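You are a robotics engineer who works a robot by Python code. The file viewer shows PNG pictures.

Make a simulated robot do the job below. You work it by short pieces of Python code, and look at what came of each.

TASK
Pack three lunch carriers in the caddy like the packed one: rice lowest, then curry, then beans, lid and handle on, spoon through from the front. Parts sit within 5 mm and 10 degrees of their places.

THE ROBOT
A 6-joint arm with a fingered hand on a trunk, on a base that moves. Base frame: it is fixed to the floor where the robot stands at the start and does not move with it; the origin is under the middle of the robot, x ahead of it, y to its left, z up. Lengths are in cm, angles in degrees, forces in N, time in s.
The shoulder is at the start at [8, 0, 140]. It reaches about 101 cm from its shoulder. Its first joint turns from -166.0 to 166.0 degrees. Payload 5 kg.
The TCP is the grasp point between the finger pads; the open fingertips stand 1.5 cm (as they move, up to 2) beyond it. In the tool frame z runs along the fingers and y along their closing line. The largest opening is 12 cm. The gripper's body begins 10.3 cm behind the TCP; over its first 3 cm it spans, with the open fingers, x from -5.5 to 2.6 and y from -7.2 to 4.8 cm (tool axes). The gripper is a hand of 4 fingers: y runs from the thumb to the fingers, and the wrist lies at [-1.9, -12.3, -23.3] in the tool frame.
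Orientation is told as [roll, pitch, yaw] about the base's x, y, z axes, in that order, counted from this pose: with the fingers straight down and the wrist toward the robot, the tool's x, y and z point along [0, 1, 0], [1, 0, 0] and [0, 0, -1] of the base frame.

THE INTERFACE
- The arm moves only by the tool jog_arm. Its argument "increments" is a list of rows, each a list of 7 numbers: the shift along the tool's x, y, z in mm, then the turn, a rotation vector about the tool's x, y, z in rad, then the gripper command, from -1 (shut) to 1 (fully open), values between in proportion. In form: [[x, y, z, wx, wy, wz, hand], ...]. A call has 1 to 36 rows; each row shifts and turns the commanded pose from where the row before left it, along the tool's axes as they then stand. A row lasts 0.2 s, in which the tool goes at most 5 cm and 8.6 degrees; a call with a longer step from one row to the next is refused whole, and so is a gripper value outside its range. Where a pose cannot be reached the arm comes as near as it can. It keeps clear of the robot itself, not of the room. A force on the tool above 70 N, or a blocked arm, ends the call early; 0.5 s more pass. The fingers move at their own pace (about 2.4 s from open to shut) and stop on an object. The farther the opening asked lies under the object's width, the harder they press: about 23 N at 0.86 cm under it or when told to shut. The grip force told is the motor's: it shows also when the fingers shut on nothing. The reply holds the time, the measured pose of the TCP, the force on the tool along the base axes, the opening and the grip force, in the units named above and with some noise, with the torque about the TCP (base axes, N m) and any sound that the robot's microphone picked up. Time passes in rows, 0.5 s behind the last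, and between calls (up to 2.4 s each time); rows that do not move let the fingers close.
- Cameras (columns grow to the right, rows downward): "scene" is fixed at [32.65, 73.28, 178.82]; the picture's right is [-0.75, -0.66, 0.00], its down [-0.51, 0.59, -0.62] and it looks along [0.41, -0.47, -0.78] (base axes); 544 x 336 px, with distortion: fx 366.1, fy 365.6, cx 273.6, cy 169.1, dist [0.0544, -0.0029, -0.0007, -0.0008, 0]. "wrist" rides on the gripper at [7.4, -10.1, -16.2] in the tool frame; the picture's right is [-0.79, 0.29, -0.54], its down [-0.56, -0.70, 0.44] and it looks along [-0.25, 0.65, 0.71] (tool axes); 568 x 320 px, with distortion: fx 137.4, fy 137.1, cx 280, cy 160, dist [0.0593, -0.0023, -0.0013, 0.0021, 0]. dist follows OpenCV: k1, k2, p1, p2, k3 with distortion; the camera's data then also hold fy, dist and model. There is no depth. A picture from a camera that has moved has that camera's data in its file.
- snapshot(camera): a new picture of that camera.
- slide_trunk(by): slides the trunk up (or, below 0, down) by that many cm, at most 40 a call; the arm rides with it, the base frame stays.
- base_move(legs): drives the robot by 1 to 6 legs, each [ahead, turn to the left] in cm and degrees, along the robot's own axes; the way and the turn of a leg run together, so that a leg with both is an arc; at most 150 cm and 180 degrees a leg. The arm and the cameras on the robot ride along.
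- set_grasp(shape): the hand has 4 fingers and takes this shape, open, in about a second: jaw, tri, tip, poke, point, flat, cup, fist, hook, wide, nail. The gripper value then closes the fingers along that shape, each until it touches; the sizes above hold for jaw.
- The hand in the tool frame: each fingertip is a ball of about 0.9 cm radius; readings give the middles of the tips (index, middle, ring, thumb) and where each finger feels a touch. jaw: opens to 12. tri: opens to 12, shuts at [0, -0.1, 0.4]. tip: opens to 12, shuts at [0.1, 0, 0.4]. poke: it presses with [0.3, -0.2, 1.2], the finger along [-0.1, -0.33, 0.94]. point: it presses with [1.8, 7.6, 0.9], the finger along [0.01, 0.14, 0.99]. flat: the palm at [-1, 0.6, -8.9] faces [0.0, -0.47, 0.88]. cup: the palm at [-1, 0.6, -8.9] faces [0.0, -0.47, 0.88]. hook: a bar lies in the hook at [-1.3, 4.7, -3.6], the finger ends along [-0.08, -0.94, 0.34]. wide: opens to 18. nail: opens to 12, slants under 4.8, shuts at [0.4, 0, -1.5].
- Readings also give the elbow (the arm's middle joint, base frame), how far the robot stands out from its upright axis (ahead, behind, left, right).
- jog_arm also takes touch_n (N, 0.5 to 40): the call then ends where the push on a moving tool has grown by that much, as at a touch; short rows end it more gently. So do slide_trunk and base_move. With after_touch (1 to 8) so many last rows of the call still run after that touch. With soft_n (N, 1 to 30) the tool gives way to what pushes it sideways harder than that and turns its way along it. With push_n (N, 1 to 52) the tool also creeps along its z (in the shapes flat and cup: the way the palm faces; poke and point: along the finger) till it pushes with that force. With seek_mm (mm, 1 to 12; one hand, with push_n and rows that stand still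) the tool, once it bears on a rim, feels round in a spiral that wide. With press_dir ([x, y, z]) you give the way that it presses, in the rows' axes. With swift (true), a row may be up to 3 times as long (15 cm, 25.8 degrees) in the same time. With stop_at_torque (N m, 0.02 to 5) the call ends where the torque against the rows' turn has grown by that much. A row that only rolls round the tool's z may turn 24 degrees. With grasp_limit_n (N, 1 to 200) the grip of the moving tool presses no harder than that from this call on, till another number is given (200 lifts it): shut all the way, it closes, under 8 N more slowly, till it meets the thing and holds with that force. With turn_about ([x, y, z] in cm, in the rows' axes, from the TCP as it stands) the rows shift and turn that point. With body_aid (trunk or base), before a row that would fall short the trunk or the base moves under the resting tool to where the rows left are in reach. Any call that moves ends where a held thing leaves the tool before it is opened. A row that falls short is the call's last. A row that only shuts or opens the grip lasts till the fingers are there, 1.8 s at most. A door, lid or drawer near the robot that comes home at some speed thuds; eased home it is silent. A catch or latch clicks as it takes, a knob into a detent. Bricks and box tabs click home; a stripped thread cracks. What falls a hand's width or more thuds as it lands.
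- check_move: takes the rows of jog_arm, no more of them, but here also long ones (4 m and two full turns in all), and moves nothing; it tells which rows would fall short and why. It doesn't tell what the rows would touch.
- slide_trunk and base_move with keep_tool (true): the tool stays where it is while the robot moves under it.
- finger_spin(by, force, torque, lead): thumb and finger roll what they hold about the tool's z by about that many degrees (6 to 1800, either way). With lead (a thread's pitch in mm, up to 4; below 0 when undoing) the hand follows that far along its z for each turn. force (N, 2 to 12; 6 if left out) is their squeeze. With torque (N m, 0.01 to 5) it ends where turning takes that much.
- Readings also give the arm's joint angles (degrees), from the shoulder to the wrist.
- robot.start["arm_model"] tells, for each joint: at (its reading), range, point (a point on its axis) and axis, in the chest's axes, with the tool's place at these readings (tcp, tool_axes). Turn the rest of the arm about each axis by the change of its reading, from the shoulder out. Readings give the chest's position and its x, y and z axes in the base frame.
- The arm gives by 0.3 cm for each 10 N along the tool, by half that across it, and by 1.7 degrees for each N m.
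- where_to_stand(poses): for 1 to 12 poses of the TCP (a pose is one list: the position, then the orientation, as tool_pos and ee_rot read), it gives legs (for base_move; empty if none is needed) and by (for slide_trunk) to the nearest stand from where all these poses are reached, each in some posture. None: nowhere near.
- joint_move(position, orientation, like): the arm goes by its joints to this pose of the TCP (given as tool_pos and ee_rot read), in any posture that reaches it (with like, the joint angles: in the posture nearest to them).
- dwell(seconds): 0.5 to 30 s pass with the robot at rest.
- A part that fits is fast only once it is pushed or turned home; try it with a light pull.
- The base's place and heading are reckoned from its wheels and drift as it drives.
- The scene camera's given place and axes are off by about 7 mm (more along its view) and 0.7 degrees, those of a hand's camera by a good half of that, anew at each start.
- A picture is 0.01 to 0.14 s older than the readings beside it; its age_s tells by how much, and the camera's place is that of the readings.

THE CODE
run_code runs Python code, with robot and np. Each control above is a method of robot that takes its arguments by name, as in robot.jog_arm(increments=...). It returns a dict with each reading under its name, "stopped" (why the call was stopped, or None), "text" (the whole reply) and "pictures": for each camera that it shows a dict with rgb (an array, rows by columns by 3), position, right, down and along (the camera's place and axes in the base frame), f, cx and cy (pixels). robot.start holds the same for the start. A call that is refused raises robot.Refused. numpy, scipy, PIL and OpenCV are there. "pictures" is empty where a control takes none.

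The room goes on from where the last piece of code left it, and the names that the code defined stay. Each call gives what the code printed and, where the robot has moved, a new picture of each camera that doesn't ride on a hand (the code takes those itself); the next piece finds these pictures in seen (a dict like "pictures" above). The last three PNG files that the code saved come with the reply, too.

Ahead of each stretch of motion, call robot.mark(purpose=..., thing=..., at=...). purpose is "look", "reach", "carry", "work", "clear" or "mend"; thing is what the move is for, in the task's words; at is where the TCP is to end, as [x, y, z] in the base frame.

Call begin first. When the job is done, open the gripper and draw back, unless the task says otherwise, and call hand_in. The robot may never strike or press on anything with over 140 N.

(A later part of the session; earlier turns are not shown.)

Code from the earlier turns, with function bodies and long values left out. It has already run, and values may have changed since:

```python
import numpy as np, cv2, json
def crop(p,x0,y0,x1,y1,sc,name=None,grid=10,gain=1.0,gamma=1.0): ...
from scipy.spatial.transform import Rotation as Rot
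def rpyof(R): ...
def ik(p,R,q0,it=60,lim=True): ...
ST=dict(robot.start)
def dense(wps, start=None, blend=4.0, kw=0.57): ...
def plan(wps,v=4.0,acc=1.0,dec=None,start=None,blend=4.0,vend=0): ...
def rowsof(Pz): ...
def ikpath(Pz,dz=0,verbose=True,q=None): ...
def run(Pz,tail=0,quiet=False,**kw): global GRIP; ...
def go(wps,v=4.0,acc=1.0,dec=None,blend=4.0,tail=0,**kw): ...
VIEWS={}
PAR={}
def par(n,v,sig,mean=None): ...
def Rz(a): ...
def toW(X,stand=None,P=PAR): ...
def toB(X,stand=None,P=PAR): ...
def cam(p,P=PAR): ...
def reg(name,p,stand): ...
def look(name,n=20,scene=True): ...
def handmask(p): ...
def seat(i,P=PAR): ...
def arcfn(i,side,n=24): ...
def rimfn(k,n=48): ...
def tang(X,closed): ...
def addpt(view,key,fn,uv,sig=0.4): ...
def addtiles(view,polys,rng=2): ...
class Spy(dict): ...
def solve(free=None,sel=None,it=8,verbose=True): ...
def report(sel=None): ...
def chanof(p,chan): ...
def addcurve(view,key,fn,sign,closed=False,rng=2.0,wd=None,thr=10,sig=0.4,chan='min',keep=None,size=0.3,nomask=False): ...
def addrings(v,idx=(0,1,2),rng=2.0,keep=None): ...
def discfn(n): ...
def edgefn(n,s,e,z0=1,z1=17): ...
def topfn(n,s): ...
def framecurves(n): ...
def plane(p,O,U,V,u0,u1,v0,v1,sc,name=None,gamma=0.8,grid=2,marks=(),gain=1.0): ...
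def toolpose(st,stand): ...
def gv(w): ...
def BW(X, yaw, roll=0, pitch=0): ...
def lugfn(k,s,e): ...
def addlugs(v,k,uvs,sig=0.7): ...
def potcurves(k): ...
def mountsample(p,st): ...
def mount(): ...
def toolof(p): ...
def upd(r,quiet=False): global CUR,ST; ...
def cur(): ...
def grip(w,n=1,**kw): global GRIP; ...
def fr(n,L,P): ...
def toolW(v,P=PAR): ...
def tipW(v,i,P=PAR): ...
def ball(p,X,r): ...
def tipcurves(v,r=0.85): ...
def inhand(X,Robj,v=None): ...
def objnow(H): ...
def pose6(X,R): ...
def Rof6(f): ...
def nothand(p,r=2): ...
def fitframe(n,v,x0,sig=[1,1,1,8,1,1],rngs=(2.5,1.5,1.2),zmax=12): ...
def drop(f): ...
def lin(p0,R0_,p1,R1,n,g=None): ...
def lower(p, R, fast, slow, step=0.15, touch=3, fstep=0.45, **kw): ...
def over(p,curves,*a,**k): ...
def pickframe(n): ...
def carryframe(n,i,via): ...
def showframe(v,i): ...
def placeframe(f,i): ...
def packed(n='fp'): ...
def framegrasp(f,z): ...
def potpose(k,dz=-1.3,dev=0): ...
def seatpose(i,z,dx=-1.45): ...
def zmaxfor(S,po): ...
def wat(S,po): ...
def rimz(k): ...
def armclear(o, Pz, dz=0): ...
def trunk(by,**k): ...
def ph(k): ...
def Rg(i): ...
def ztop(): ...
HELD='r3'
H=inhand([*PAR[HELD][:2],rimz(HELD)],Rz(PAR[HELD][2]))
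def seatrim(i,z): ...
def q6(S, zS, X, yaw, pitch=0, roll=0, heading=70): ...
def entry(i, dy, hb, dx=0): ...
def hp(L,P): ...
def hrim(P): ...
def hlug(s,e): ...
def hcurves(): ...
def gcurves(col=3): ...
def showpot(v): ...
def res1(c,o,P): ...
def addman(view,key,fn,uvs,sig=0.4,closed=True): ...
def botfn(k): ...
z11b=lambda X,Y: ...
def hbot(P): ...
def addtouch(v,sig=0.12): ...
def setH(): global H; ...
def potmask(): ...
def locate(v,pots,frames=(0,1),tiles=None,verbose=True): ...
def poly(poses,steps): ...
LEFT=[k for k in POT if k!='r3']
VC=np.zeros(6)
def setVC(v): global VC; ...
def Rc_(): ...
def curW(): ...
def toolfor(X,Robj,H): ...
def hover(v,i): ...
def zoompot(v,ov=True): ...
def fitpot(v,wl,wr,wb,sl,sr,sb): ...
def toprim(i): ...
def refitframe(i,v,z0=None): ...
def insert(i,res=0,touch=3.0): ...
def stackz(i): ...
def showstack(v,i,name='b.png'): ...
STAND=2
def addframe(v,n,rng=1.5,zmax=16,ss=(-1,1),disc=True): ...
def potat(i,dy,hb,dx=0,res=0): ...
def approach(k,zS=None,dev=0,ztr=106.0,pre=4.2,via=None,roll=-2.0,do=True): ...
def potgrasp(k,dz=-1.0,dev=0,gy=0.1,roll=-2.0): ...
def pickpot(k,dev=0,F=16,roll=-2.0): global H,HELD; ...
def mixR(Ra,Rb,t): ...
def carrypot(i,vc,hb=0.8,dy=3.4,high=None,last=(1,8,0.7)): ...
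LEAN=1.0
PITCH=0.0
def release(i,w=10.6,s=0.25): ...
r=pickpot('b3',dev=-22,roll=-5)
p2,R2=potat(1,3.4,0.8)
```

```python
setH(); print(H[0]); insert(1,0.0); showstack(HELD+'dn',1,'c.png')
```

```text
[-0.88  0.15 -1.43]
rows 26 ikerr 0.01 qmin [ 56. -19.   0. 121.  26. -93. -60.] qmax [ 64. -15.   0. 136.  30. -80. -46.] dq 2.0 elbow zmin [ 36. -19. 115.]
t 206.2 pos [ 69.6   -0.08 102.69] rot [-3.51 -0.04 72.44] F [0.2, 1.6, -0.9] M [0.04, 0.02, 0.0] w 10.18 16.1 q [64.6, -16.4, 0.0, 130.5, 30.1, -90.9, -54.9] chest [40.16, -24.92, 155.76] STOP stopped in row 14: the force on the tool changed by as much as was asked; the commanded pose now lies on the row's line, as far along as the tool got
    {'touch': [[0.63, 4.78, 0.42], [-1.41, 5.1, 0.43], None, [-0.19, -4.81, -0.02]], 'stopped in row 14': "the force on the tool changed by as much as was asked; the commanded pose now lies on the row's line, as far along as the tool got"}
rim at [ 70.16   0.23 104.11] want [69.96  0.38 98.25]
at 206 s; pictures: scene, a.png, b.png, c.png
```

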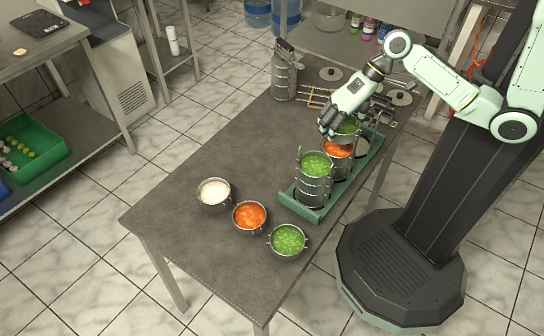

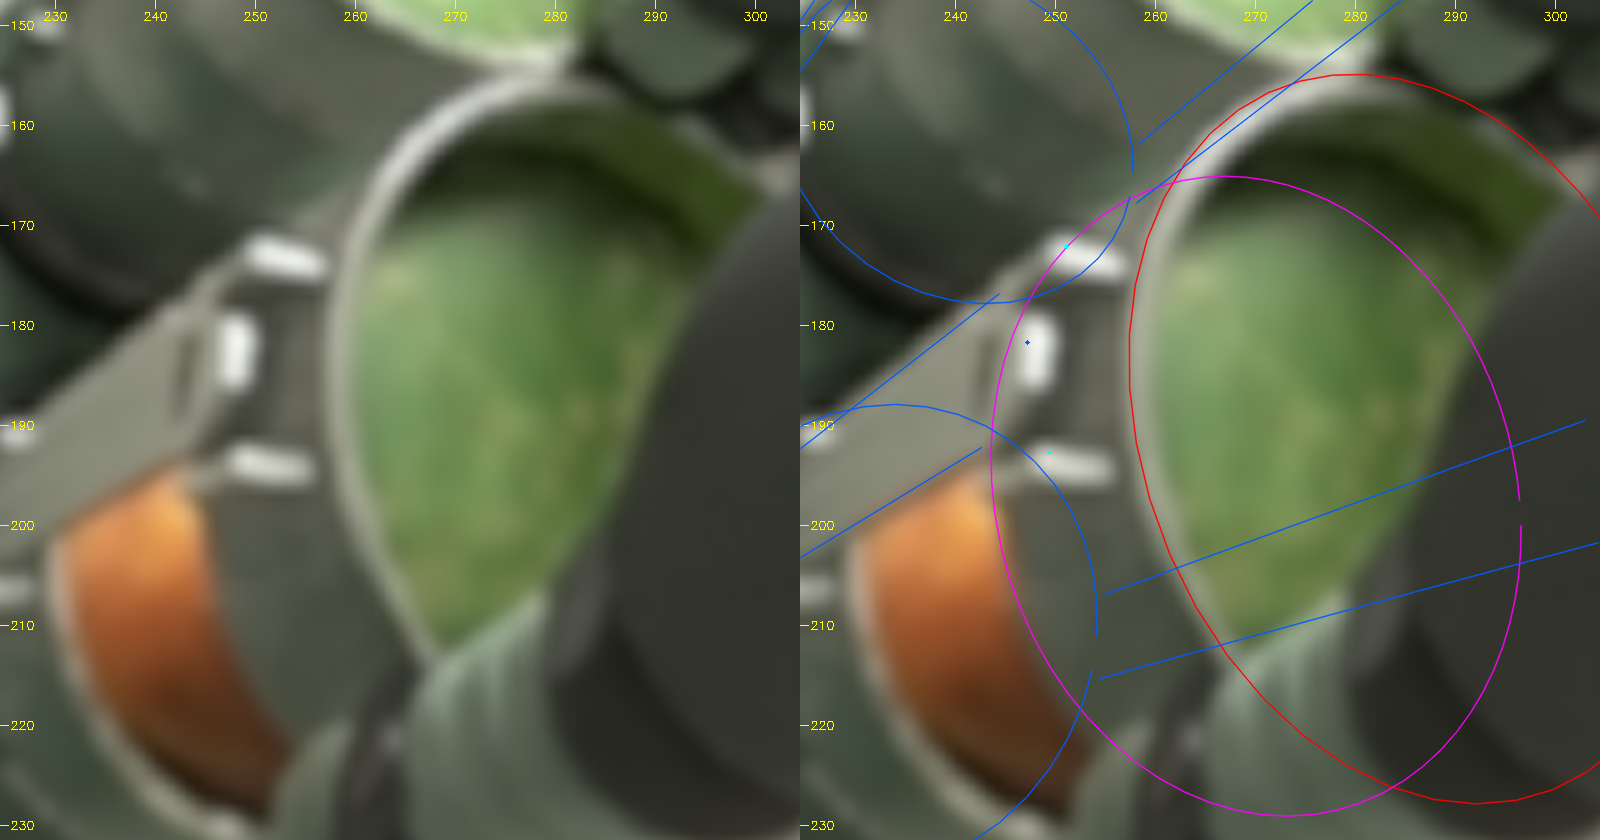

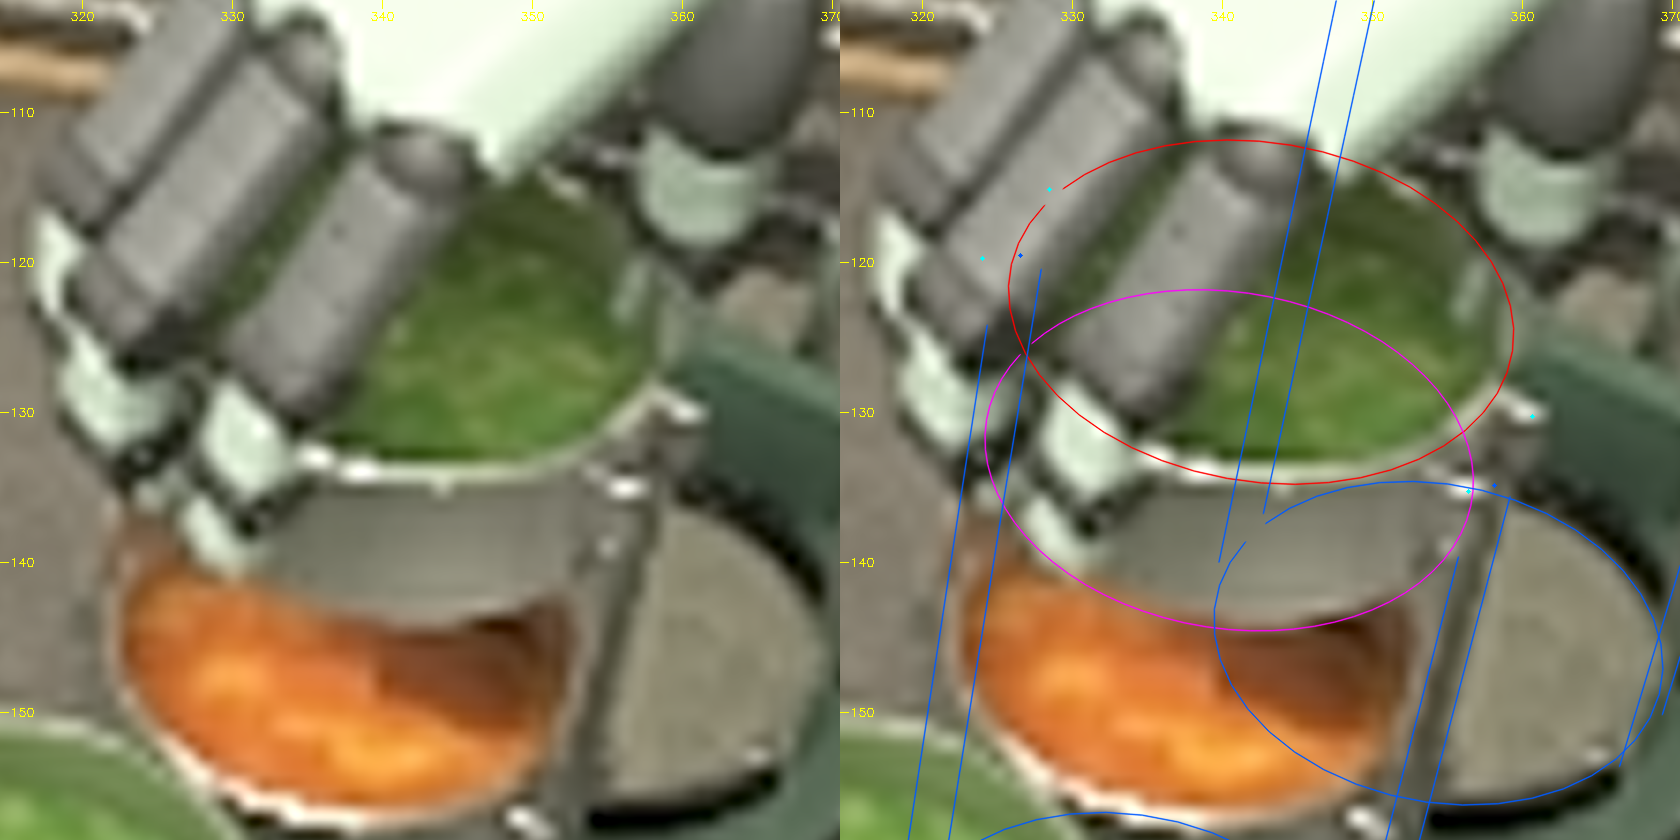

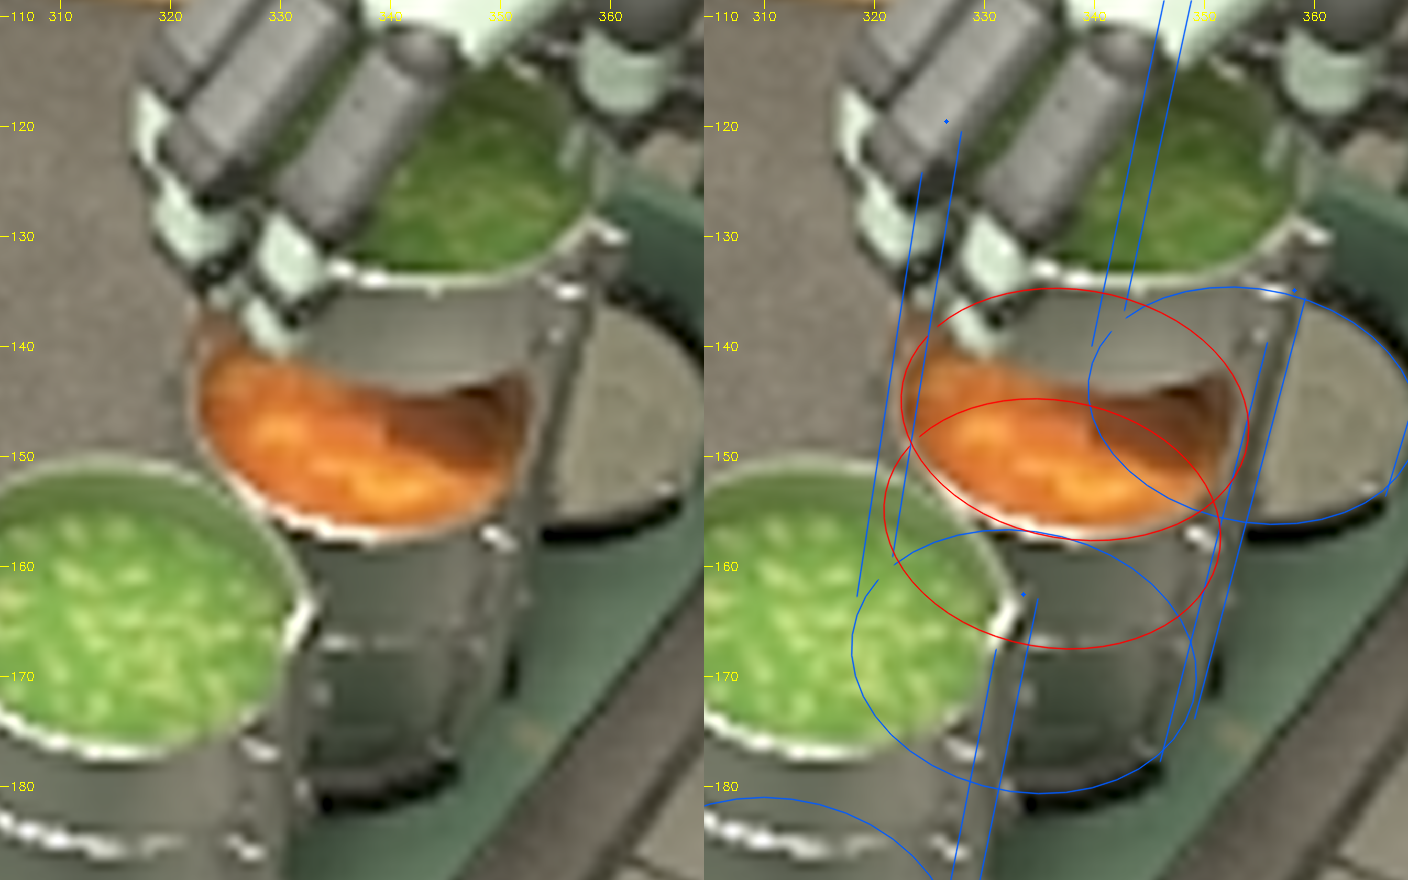

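```python
v='b3dn'
par('v_'+v,np.zeros(6),[.1,.1,.1,.2,.2,.2]) if 'v_'+v not in PAR else None
fitpot(v,[(259,249),(240,460)],[(327,400),(322,350),(332,260),(359,188),(417,113),(477,79),(347,520),(382,595),(422,655)],[(205,540),(222,620),(255,690),(295,745)],[(627,488),(692,412)],[(400,481),(480,484),(560,468),(640,420)],[])
print(cur()[0],rpyof(cur()[1]),PAR['g1'], VC)
```

```text
hp [ 70.04   0.22 104.18   5.67   0.45  -0.38] +- [0.04 0.04 0.11 0.69 0.87 1.03]
('b3dn', 'hpl1') 2 med 0.13 rms 0.19 [-0.3 -0. ]
('b3dn', 'hpl-1') 2 med 0.21 rms 0.23 [ 0.1 -0.3]
('b3dn_s', 'hpl1') 2 med 0.40 rms 0.47 [0.6 0.2]
('b3dn_s', 'hpl-1') 2 med 0.31 rms 0.34 [0.5 0.2]
('b3dn', 'hprim') 9 med 0.14 rms 0.25 
('b3dn', 'hpbot') 4 med 0.68 rms 0.79 
('b3dn_s', 'hprim') 4 med 0.08 rms 0.08 
('b3dn', 'hptouch') 3 med 0.02 rms 0.09 
[ 69.6   -0.08 102.69] [-3.51 -0.04 72.44] [69.96  0.38  4.32] [ 0.1   0.   -0.05 -0.09 -0.16 -0.08]
at 206 s; pictures: a.png, b.png
```

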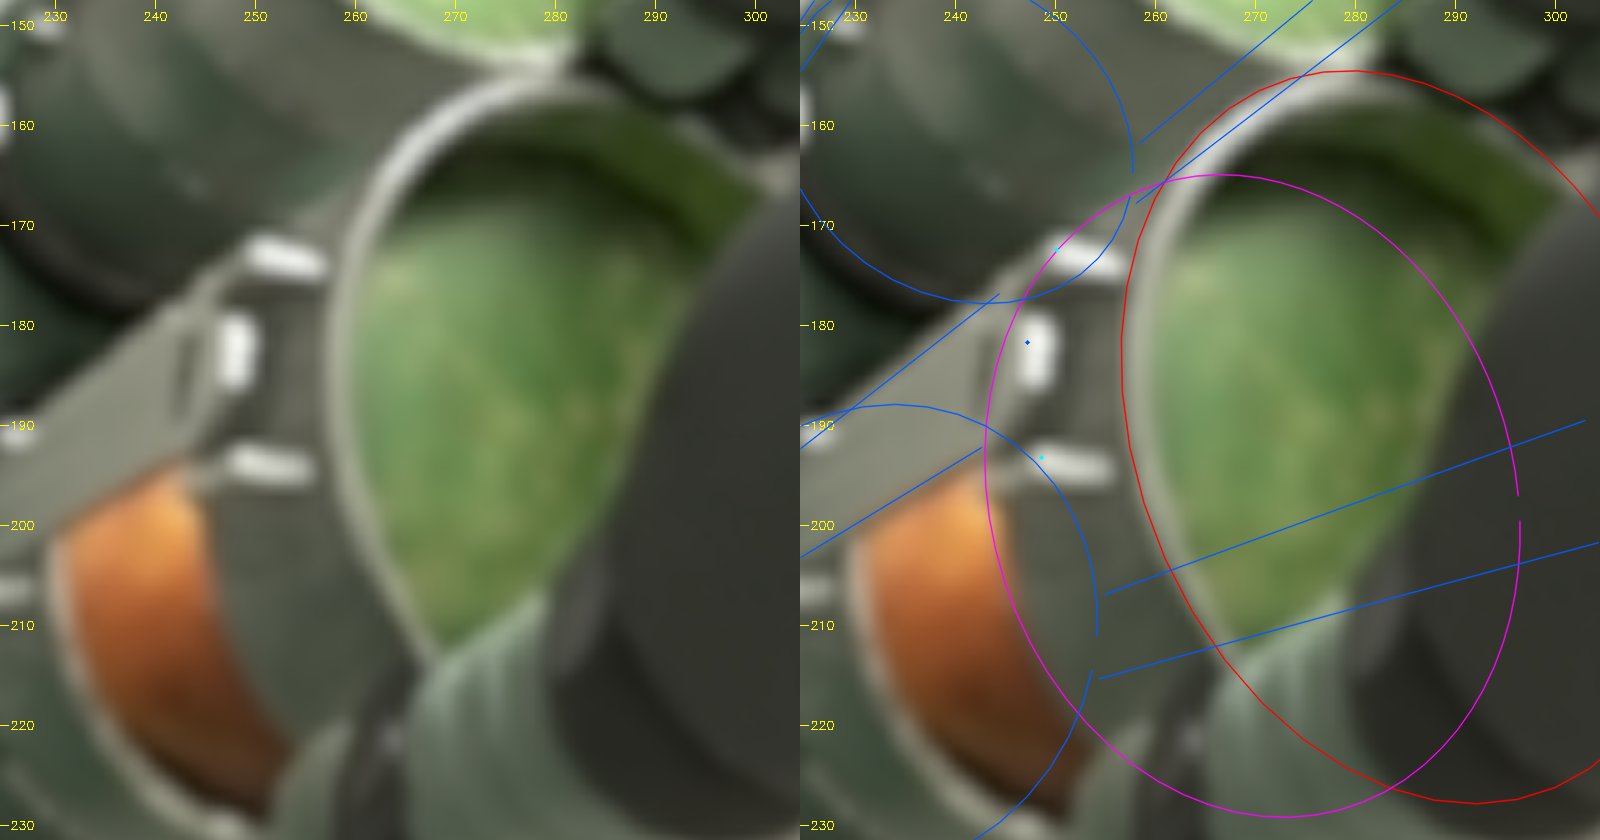

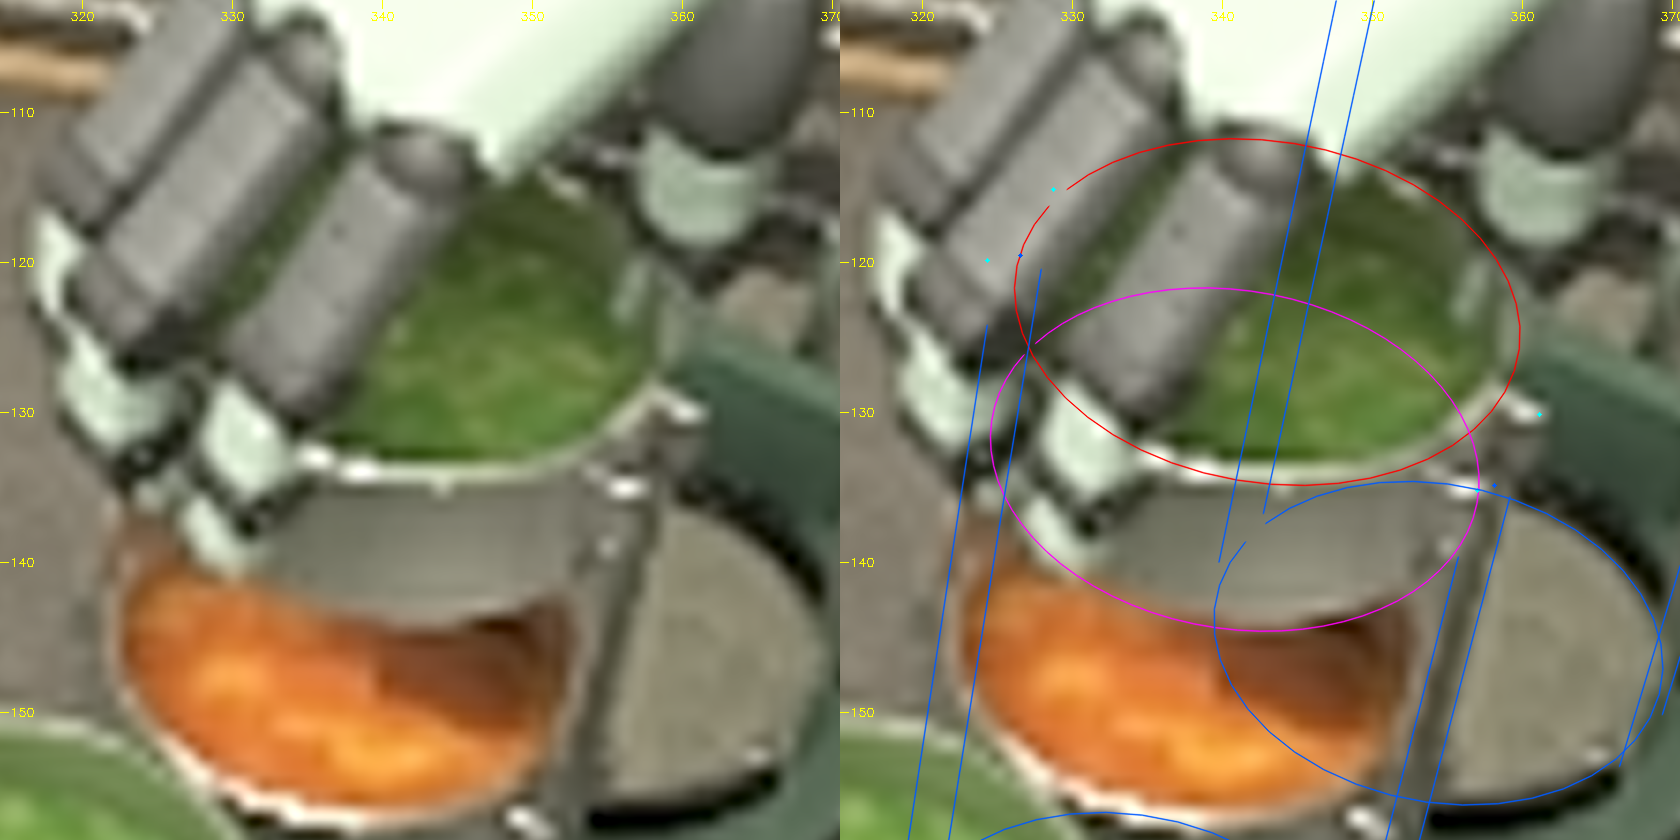

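```python
setH()
def cont(i,res=0,dy=0,touch=3.0):
    h=ph(HELD); HB=stackz(i)-PAR['fdim'][3]; a,Ra=cur()
    hb=objnow(H)[0][2]-h-ztop()
    p,R=potat(i,dy,hb-0.3,res=res); Pz=lin(a,Ra,p,R,2)[1:]
    for (p,R),st in((potat(i,dy,hb-1.3,res=res),0.5),(potat(i,dy,HB+0.6,res=res),1.5),(potat(i,dy,HB-0.7,res=res),0.15)):
        a,Ra,_=Pz[-1]; Pz+=lin(a,Ra,p,R,max(1,int(np.ceil(np.linalg.norm(p-a)/st-1e-6))))[1:]
    o=ikpath(Pz); assert o[:,7].max()<0.3
    r=run(Pz,touch_n=touch); got=objnow(H)[0]; print('rim at',got,'want',seatrim(i,PAR['zs'][0]+stackz(i)+h))
    v=HELD+'dn2'; look(v); par('hp',pose6(*objnow(H)),[.3,.3,.3,2,1.5,3]); zoompot(v)
cont(1,dy=0.08)
```

```text
rows 15 ikerr 0.00 qmin [ 64. -19.   0. 121.  30. -90. -59.] qmax [ 64. -16.   0. 130.  30. -80. -53.] dq 2.0 elbow zmin [ 34. -19. 116.]
t 209.9 pos [69.61  0.08 97.23] rot [-3.15 -0.25 71.41] F [-0.1, -0.5, 0.3] M [-0.05, -0.04, 0.01] w 10.16 15.8 q [64.4, -18.4, 0.0, 122.6, 30.2, -81.9, -58.6] chest [40.17, -24.93, 155.75] STOP stopped in row 11: the force on the tool changed by as much as was asked; the commanded pose now lies on the row's line, as far along as the tool got
    {'touch': [[0.59, 4.78, 0.52], [-1.33, 5.11, 0.41], None, [-0.17, -4.77, -0.01]], 'stopped in row 11': "the force on the tool changed by as much as was asked; the commanded pose now lies on the row's line, as far along as the tool got"}
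rim at [70.06  0.37 98.72] want [69.96  0.38 98.25]
at 210 s; pictures: scene, a.png, b.png
```

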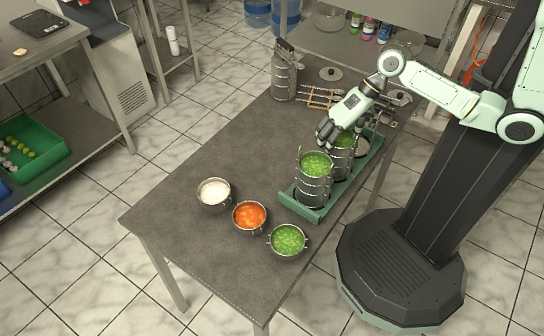

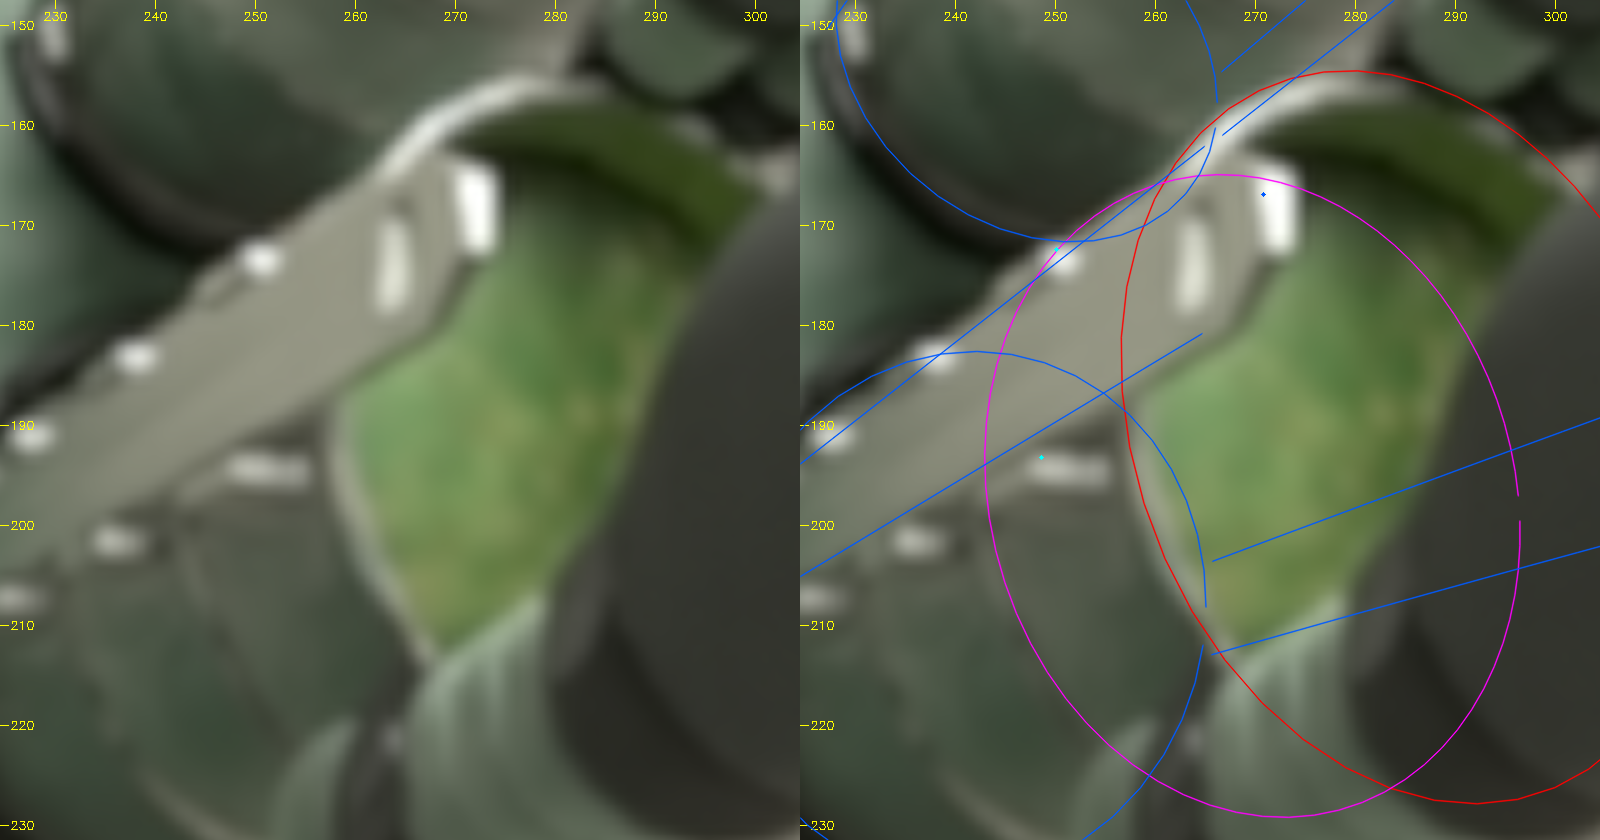

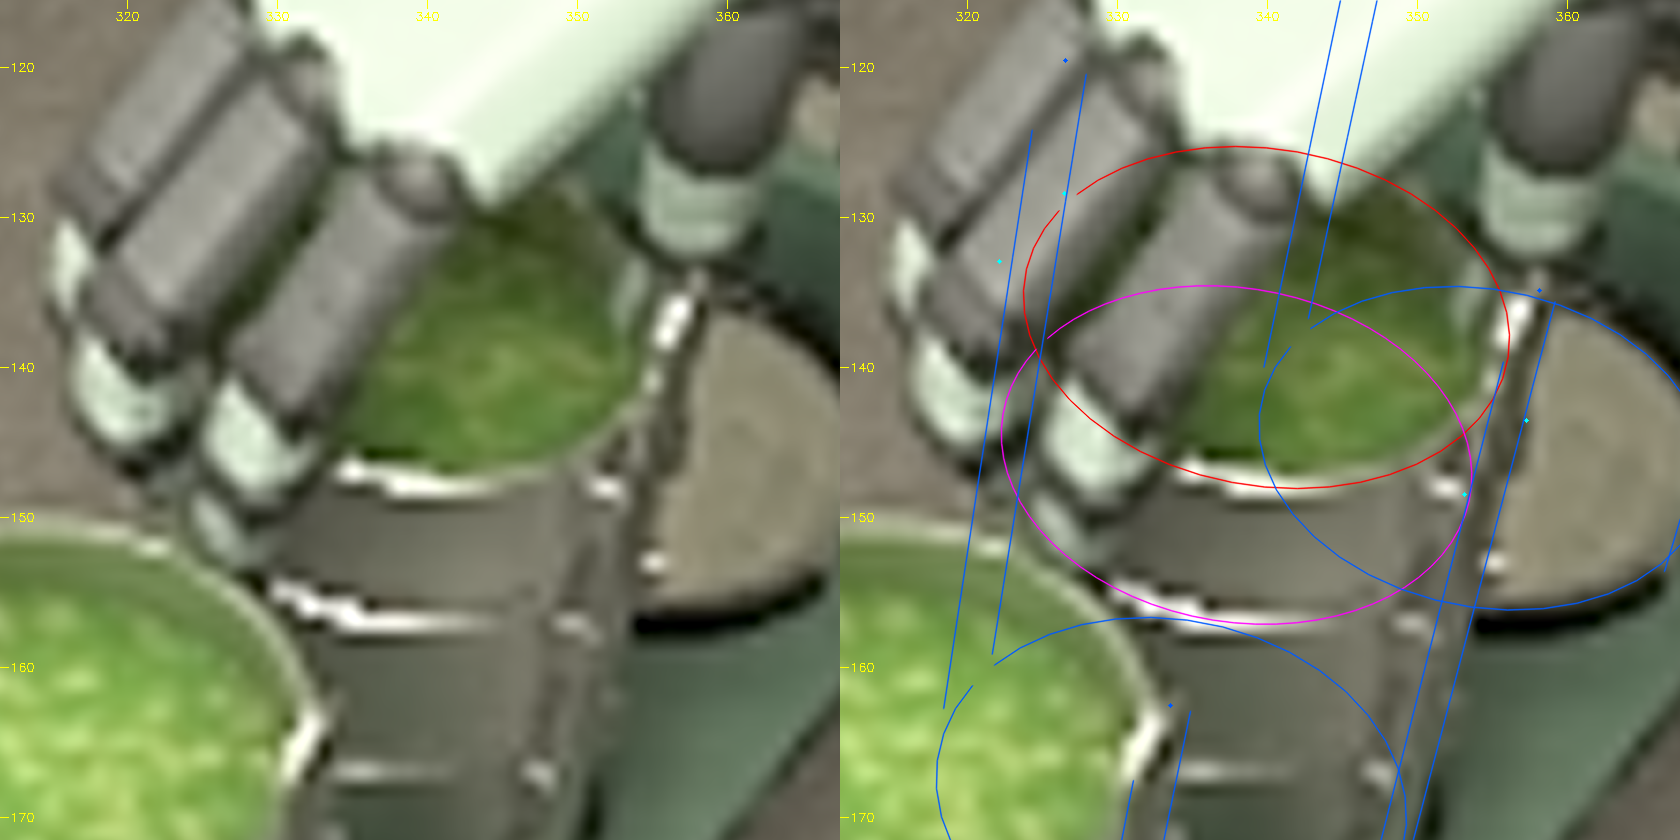

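```python
release(1,10.8,0.15)
look('m_rel'); showstack('m_rel',1,'a.png')
print(PAR['r2'],PAR['c2'],PAR['b1'],PAR['T2'])
```

```text
t 211.2 pos [69.64 -0.15 97.09] rot [-3.17 -0.22 71.4 ] F [-0.5, 0.4, 0.4] M [-0.02, 0.0, 0.0] w 10.58 0.1 q [64.7, -18.4, 0.0, 122.6, 30.4, -82.0, -58.9] chest [40.17, -24.93, 155.76]  
    {'touch': [None, None, None, [-0.22, -4.68, -1.48]]}
[[0.8, 5.72, 0.57], [-1.35, 6.06, 0.33], [-3.49, 5.59, -0.05], [0.06, -5.88, 0.5]]
[90.53 35.33  3.65] [ 77.14  33.83 -22.05] [63.71 32.39 34.51] [-0.33  0.42 -0.76]
at 211 s; pictures: scene, a.png
```

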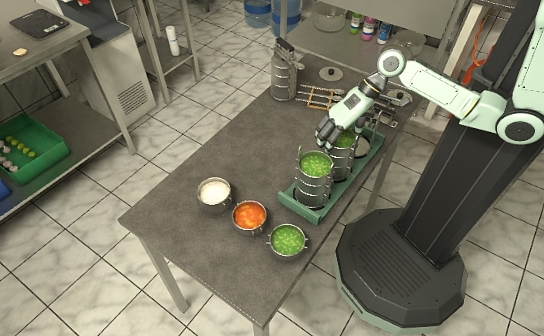

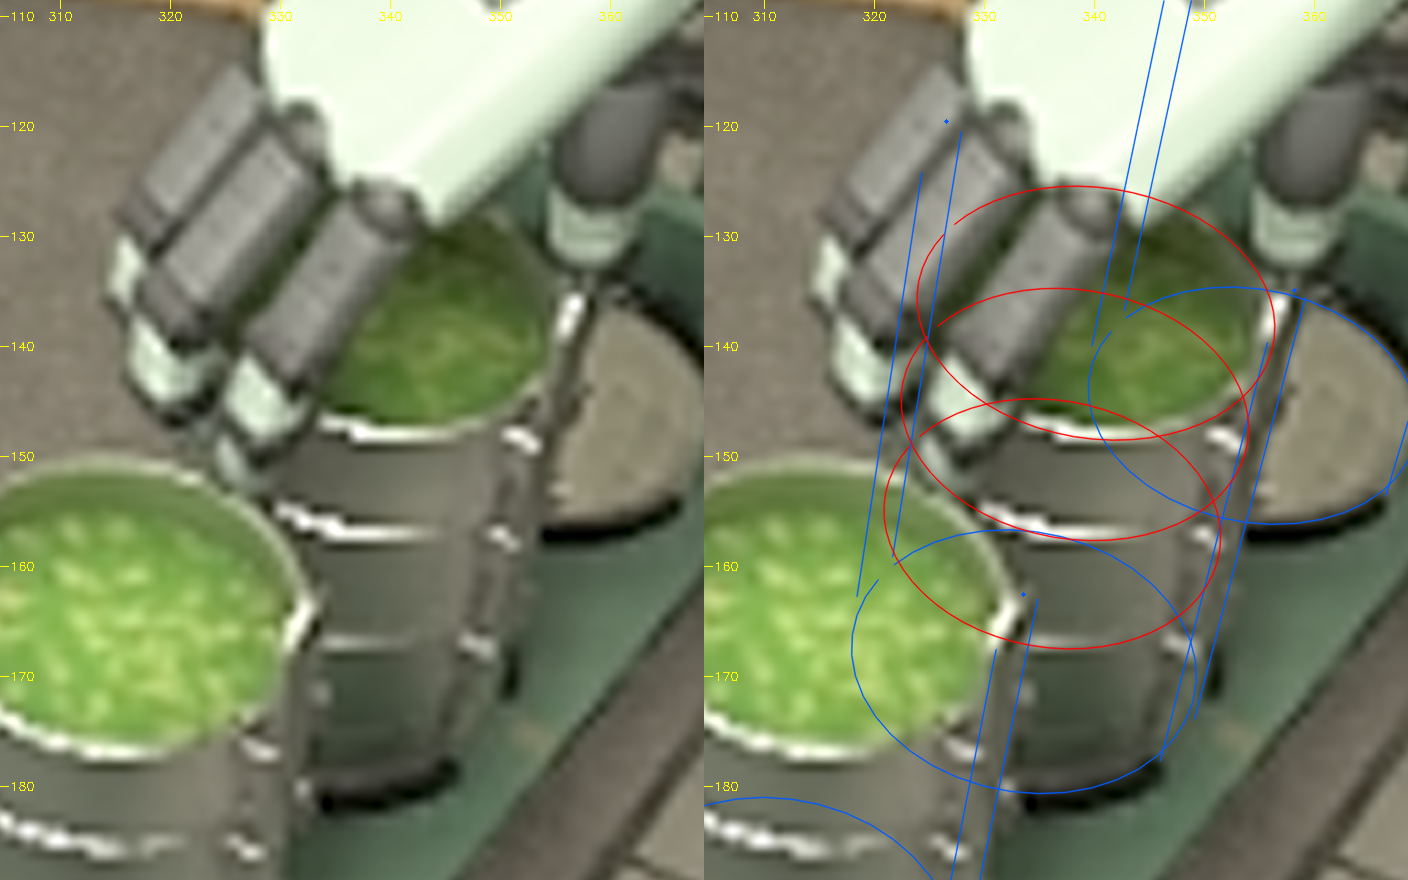

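```python
PITCH=-3; LEAN=1.5; GX=-0.8
def hoverpose(k,i,dy,hb,dev=0,roll=-2.0):
    global H,HELD
    H0,HELD0=H,HELD
    p,R=potgrasp(k,dev=dev,roll=roll); Rw=Rz(PAR['T%d'%STAND][2])@R; pw=toW(p)
    H=(Rw.T@(np.r_[PAR[k][:2],rimz(k)]-pw),Rw.T@Rz(PAR[k][2])); HELD=k
    p2,R2=potat(i,dy,hb); H,HELD=H0,HELD0
    return toW(p2),Rz(PAR['T%d'%STAND][2])@R2
def q6R(S,zS,X,R,heading=50):
    CA=Rz(heading); cp=np.r_[S,zS]-CA@[8,0,0]
    q,e=ik(CA.T@(np.array(X)-cp),CA.T@R,[50,0,0,120,35,-100,-50],it=100,lim=False); return q,e
for dev in(0,-10,-20):
  for S in([41.5,-16.5],[38,-24],[35,-28],[33,-31],[35,-33],[32,-35],[38,-35],[30,-30]):
    out=[]
    for dy,hb in((3.4,0.8),(0,-2)):
        X,R=hoverpose('r2',2,dy,hb,dev); q,e=q6R(S,155.8,X,R); out.append((round(q[5]),round(q[3]),round(q[0])))
    zz=[]
    for k,d in(('c2',dev),('b1',-22)):
        p,R=potgrasp(k,dev=d); zz.append(zmaxfor(np.array(S),np.r_[toW(p),rpyof(R)]))
    print(dev,S,out,zz)
for dev in(0,-10,-20):
    p,R=potgrasp('r2',dev=dev); print(dev,zmaxfor(np.array([41.5,-16.5]),np.r_[toW(p),rpyof(R)]))
print(robot.start['arm_model'])
```

```text
0 [41.5, -16.5] [(-125, 128, 64), (-125, 123, 70)] [np.float64(156.0), np.float64(156.0)]
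0 [38, -24] [(-116, 125, 50), (-116, 121, 56)] [np.float64(156.0), np.float64(156.0)]
0 [35, -28] [(-111, 120, 44), (-111, 116, 49)] [np.float64(149.0), np.float64(155.0)]
0 [33, -31] [(-109, 116, 40), (-108, 113, 45)] [np.float64(143.0), np.float64(150.0)]
0 [35, -33] [(-107, 118, 36), (-106, 116, 41)] [np.float64(142.0), np.float64(149.0)]
0 [32, -35] [(-105, 113, 35), (-104, 110, 39)] [np.float64(135.0), np.float64(144.0)]
0 [38, -35] [(-105, 122, 32), (-104, 120, 37)] [np.float64(142.0), np.float64(149.0)]
0 [30, -30] [(-109, 111, 42), (-109, 108, 47)] [np.float64(141.0), np.float64(148.0)]
-10 [41.5, -16.5] [(-119, 132, 65), (-120, 126, 71)] [np.float64(156.0), np.float64(156.0)]
-10 [38, -24] [(-110, 128, 50), (-110, 124, 56)] [np.float64(156.0), np.float64(156.0)]
-10 [35, -28] [(-106, 123, 43), (-106, 120, 49)] [np.float64(150.0), np.float64(155.0)]
-10 [33, -31] [(-103, 120, 39), (-103, 117, 44)] [np.float64(144.0), np.float64(150.0)]
-10 [35, -33] [(-102, 122, 35), (-101, 119, 41)] [np.float64(143.0), np.float64(149.0)]
-10 [32, -35] [(-100, 116, 34), (-99, 114, 39)] [np.float64(136.0), np.float64(144.0)]
-10 [38, -35] [(-100, 125, 31), (-99, 123, 37)] [np.float64(143.0), np.float64(149.0)]
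-10 [30, -30] [(-104, 115, 41), (-103, 112, 46)] [np.float64(142.0), np.float64(148.0)]
-20 [41.5, -16.5] [(-113, 135, 66), (-114, 129, 72)] [np.float64(156.0), np.float64(156.0)]
-20 [38, -24] [(-104, 131, 49), (-104, 127, 56)] [np.float64(156.0), np.float64(156.0)]
-20 [35, -28] [(-101, 127, 42), (-100, 123, 48)] [np.float64(150.0), np.float64(155.0)]
-20 [33, -31] [(-98, 123, 38), (-97, 120, 43)] [np.float64(144.0), np.float64(150.0)]
-20 [35, -33] [(-96, 125, 34), (-95, 123, 40)] [np.float64(143.0), np.float64(149.0)]
-20 [32, -35] [(-95, 120, 32), (-94, 118, 37)] [np.float64(136.0), np.float64(144.0)]
-20 [38, -35] [(-94, 128, 29), (-93, 126, 35)] [np.float64(142.0), np.float64(149.0)]
-20 [30, -30] [(-99, 119, 40), (-98, 116, 45)] [np.float64(142.0), np.float64(148.0)]
0 148.0
-10 151.0
-20 153.0
{'at': [31.51, 13.5, 0.0, 136.02, 20.36, -115.17, -17.05], 'range': [[-164.0, 164.0], [-66.0, 124.0], [0.0, 0.0], [2.0, 147.0], [-164.0, 164.0], [-115.0, 115.0], [-172.0, 172.0]], 'point': [[7.99, 0.01, 10.51], [7.99, 0.01, 0.01], [10.42, -1.48, -11.87], [19.3, -6.93, -38.68], [26.85, -11.55, -31.27], [36.84, -17.68, -11.35], [41.07, -17.69, -16.93]], 'axis': [[0.0001, -0.0001, -1.0], [-0.5227, -0.8525, 0.0], [0.0, 0.0, 0.0], [-0.5227, -0.8525, 0.0], [0.4324, -0.2651, 0.8618], [-0.2343, -0.956, -0.1765], [0.6042, -0.001, -0.7969]], 'slides': [False, False, False, False, False, False, False], 'tcp': [49.21, -15.76, -34.61], 'tool_axes': [[0.0008, 1.0, -0.0007], [1.0, -0.0007, 0.003], [0.003, -0.0007, -1.0]]}
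at 211 s; pictures: none, as the robot has not moved
```

```python
def approach(k,zS=None,dev=0,ztr=106.0,pre=4.2,via=None,roll=-2.0,do=True,g1=None):
    p,R=potgrasp(k,dev=dev,roll=roll); p0,Rc=cur(); dz=0 if zS is None else zS-ST['chest position'][2]; zt=p[2]+pre-dz
    wp=[(p0+[0,0,2.8],Rc,g1,0.5),(p0+[0.05,-0.7,min(5.5,ztr-p0[2]-2)],Rc,None,1.0),(np.r_[p0[:2]+[0.05,-0.7],ztr],Rc,None,1.5)]
    if zt<ztr-1:
        q=via if via is not None else p0[:2]+(p[:2]-p0[:2])*0.65
        wp+=[(np.r_[q,ztr],Rot.from_rotvec(0.7*Rot.from_matrix(R@Rc.T).as_rotvec()).as_matrix()@Rc,gv(12.2),6.0)]
        if zt<96: wp+=[(p+[0,0,pre+4-dz],R,None,3.0)]
    Pz=plan(wp+[(np.r_[p[:2],zt],R,gv(12.2))],v=4.5,acc=0.7,dec=1.0); o=ikpath(Pz); print(armclear(o,Pz),'zt',zt)
    P2=[(p+[0,0,pre],R,0),(p,R,0)]; o2=ikpath(P2,dz=dz,q=o[-1,:7]); ac=armclear(o2,P2,dz); print(ac)
    if not do: return
    assert o[:,7].max()<0.3 and o2[:,7].max()<0.1 and ac[0]>8.5
    robot.mark(purpose='reach',thing={'r':'rice','c':'curry','b':'beans'}[k[0]]+' pot',at=p.round(1).tolist())
    run(Pz)
    if abs(dz)>0.5: trunk(dz)
    v=k+'pre'; look(v); VIEWS[v]['mask']=handmask(None)
    for rng in(2,1.3):
        for kk in LEFT: addcurve(v,kk,rimfn(kk),1,True,rng=rng,size=.2,sig=0.5)
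        solve(['v_'+v],verbose=rng==1.3)
    over(cam(v),sum([potcurves(kk) for kk in LEFT],[]),(190,130,350,270),7,'a.png')
potgrasp.__defaults__=(-1.1,0,0.1,-2.0)
approach('r2',zS=145.5,do=False)
approach('r2',zS=145.5,g1=gv(11.3))
```

```text
rows 17 ikerr 0.00 qmin [ 39. -18.   0.  52.  29. -96. -63.] qmax [ 66.  40.   0. 134.  34. -69. -46.] dq 11.0 elbow zmin [ 42. -17. 115.]
(np.float64(17.6), array([ 33., -18., 116.])) zt 101.51080318129873
rows 1 ikerr 0.01 qmin [ 39.  40.   0.  42.  34. -69. -68.] qmax [ 39.  41.   0.  52.  36. -62. -63.] dq 10.0 elbow zmin [ 65.   1. 117.]
(np.float64(11.9), array([ 65.,   2., 117.]))
rows 17 ikerr 0.00 qmin [ 39. -18.   0.  52.  29. -96. -63.] qmax [ 66.  40.   0. 134.  34. -69. -46.] dq 11.0 elbow zmin [ 42. -17. 115.]
(np.float64(17.6), array([ 33., -18., 116.])) zt 101.51080318129873
rows 1 ikerr 0.01 qmin [ 39.  40.   0.  42.  34. -69. -68.] qmax [ 39.  41.   0.  52.  36. -62. -63.] dq 10.0 elbow zmin [ 65.   1. 117.]
(np.float64(11.9), array([ 65.,   2., 117.]))
t 215.0 pos [ 89.36  35.06 101.73] rot [-1.77 -3.02 94.45] F [-0.9, 0.7, -0.4] M [0.02, 0.01, -0.01] w 12.12 0.1 q [38.4, 39.4, 0.0, 53.2, 33.6, -70.0, -62.2] chest [40.2, -24.95, 155.76]  
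t 216.8 pos [89.34 34.96 91.56] rot [-1.83 -3.01 94.26] F [-0.8, 0.1, 0.3] M [-0.01, 0.04, -0.01] w 12.12 0.0 q [38.4, 39.2, 0.0, 53.6, 33.7, -70.0, -62.2] chest [40.18, -24.99, 145.58]  
v_r2pre [ 0.01  0.11  0.03 -0.04 -0.02  0.05] +- [0.02 0.02 0.04 0.09 0.07 0.07]
at 217 s; pictures: scene, a.png
```

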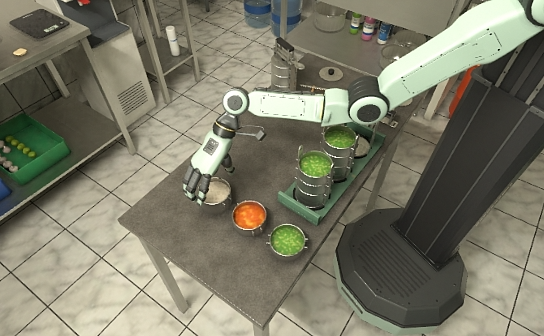

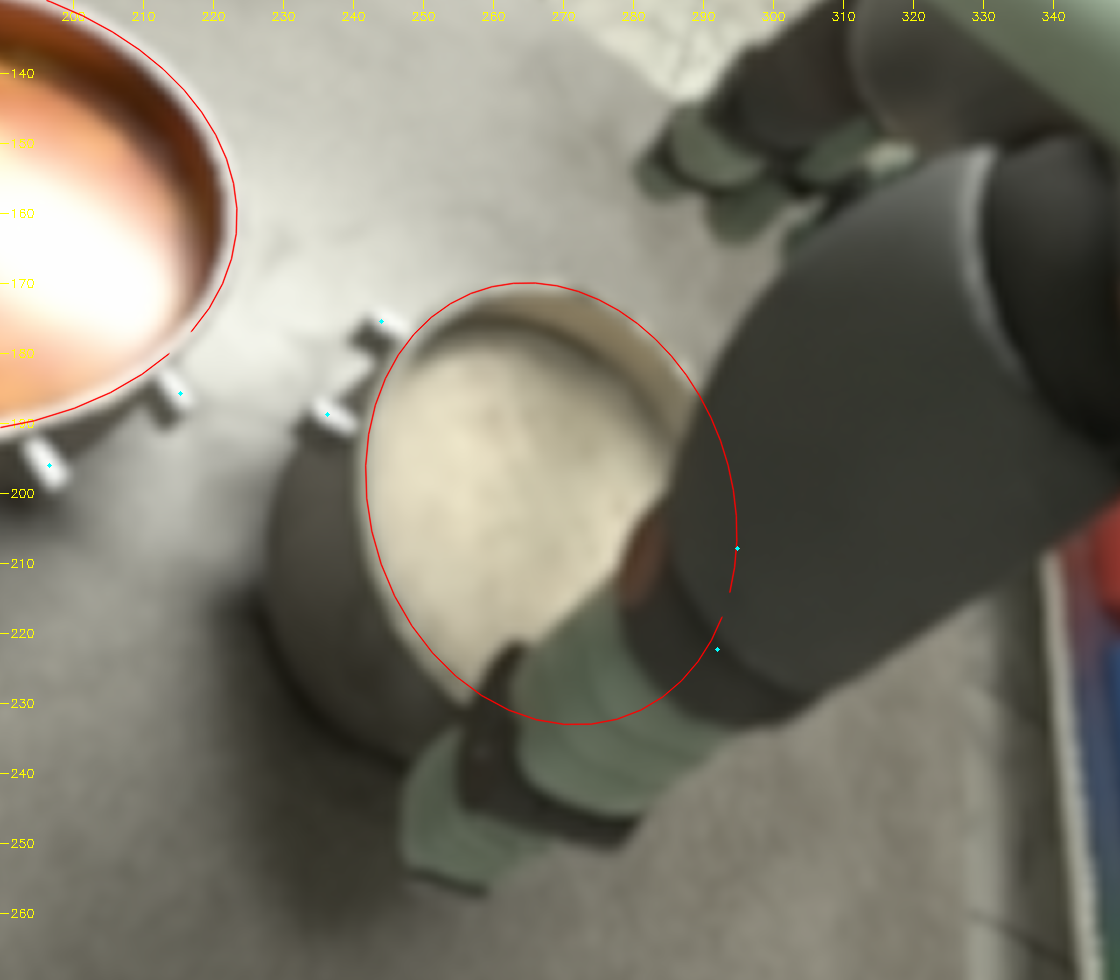

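```python
r=pickpot('r2')
```

```text
rows 6 ikerr 0.00 qmin [ 38.  39.   0.  42.  34. -70. -68.] qmax [ 39.  41.   0.  53.  36. -62. -62.] dq 3.0 elbow zmin [ 65.   1. 117.]
t 219.6 pos [89.64 35.08 87.  ] rot [-2.07 -3.27 94.37] F [0.2, 0.7, 0.1] M [-0.03, -0.02, -0.03] w 10.7 16.3 q [38.6, 41.0, 0.0, 42.3, 36.2, -62.0, -68.4] chest [40.19, -24.97, 145.58]  
    {'mean force': [-0.07, -0.21, 0.51], 'touch': [[0.74, 4.96, -1.16], [-1.17, 5.24, 0.48], None, [0.0, -4.58, -1.73]]}
[[0.84, 5.64, 0.59], [-1.48, 5.95, 0.44], [-3.61, 5.64, 0.02], [0.15, -5.61, 0.56]]
H [-0.79  0.   -1.12]
at 220 s; pictures: scene
```

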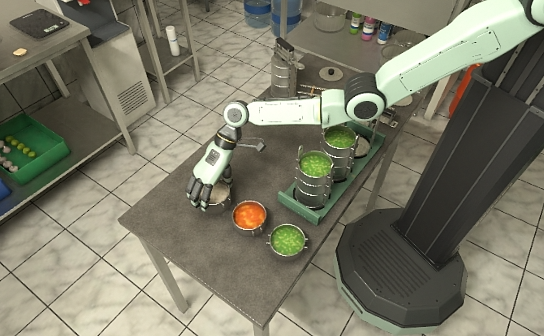

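```python
setVC([0,0,0,0,0,0]); p2,R2=potat(2,3.4,0.8); print(p2,rpyof(R2))
p0,Rc=cur()
def arc(c,turn):
    b=np.array(ST['robot x, y, heading']); m=np.radians(b[2]+turn/2); k=np.sinc(turn/360)
    e=b[:2]+c*k*np.array([np.cos(m),np.sin(m)]); h=b[2]+turn
    S=e+8*np.array([np.cos(np.radians(h)),np.sin(np.radians(h))])
    return toW([*e,0])[:2],h,toW([*S,0])[:2]
for c,t in((-14.5,-30),(-14,-40),(-13.5,-45),(-16,-40)):
    e,h,S=arc(c,t); print(c,t,e,h,S,'leg',np.linalg.norm(e-[68.4,-51.2]).round(1))
    for X in (toW(p2),toW(p2)+[6,14,1]):
        print('   ',q6R(S,155.8,X,Rz(-0.76)@R2,h)[0].round(0))
    for k,d in(('c2',0),('c2',10),('b1',-22)):
        p,R=potgrasp(k,dev=d); print('   ',k,zmaxfor(np.array(S),np.r_[toW(p),rpyof(R)]),end='')
    print()
for off in([6,14,1],[8,12,1],[6,18,1]):
    print(off,q6R([41.5,-16.5],155.8,toW(p2)+off,Rz(-0.76)@R2,76)[0].round(0))
```

```text
[ 70.2  -10.3  108.48] [-2.1  -4.73 94.56]
-14.5 -30 [ 32.42 -36.56] 46.3 [ 38.02 -30.85] leg 38.8
    [  35.    0.    0.  123.   44. -108.  -63.]
    [ 19.  14.   0. 107.  37. -98. -54.]
    c2 148.0    c2 147.0    b1 154.0
-14 -40 [ 31.71 -35.39] 36.3 [ 38.22 -30.74] leg 40.0
    [  25.   -0.    0.  124.   44. -108.  -63.]
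    [  9.  14.   0. 107.  37. -98. -54.]
    c2 148.0    c2 147.0    b1 154.0
-13.5 -45 [ 31.56 -34.59] 31.299999999999997 [ 38.45 -30.53] leg 40.4
    [  20.   -0.    0.  124.   44. -109.  -63.]
    [  4.  14.   0. 108.  37. -98. -54.]
    c2 149.0    c2 148.0    b1 154.0
-16 -40 [ 30.6  -37.01] 36.3 [ 37.11 -32.36] leg 40.4
    [  23.    2.    0.  122.   43. -107.  -62.]
    [  7.  16.   0. 104.  36. -96. -53.]
    c2 145.0    c2 144.0    b1 151.0
[6, 14, 1] [  66.    4.    0.  121.   44. -110.  -63.]
[8, 12, 1] [  69.    6.    0.  118.   45. -112.  -65.]
[6, 18, 1] [  60.    5.    0.  119.   42. -106.  -59.]
at 220 s; pictures: none, as the robot has not moved
```

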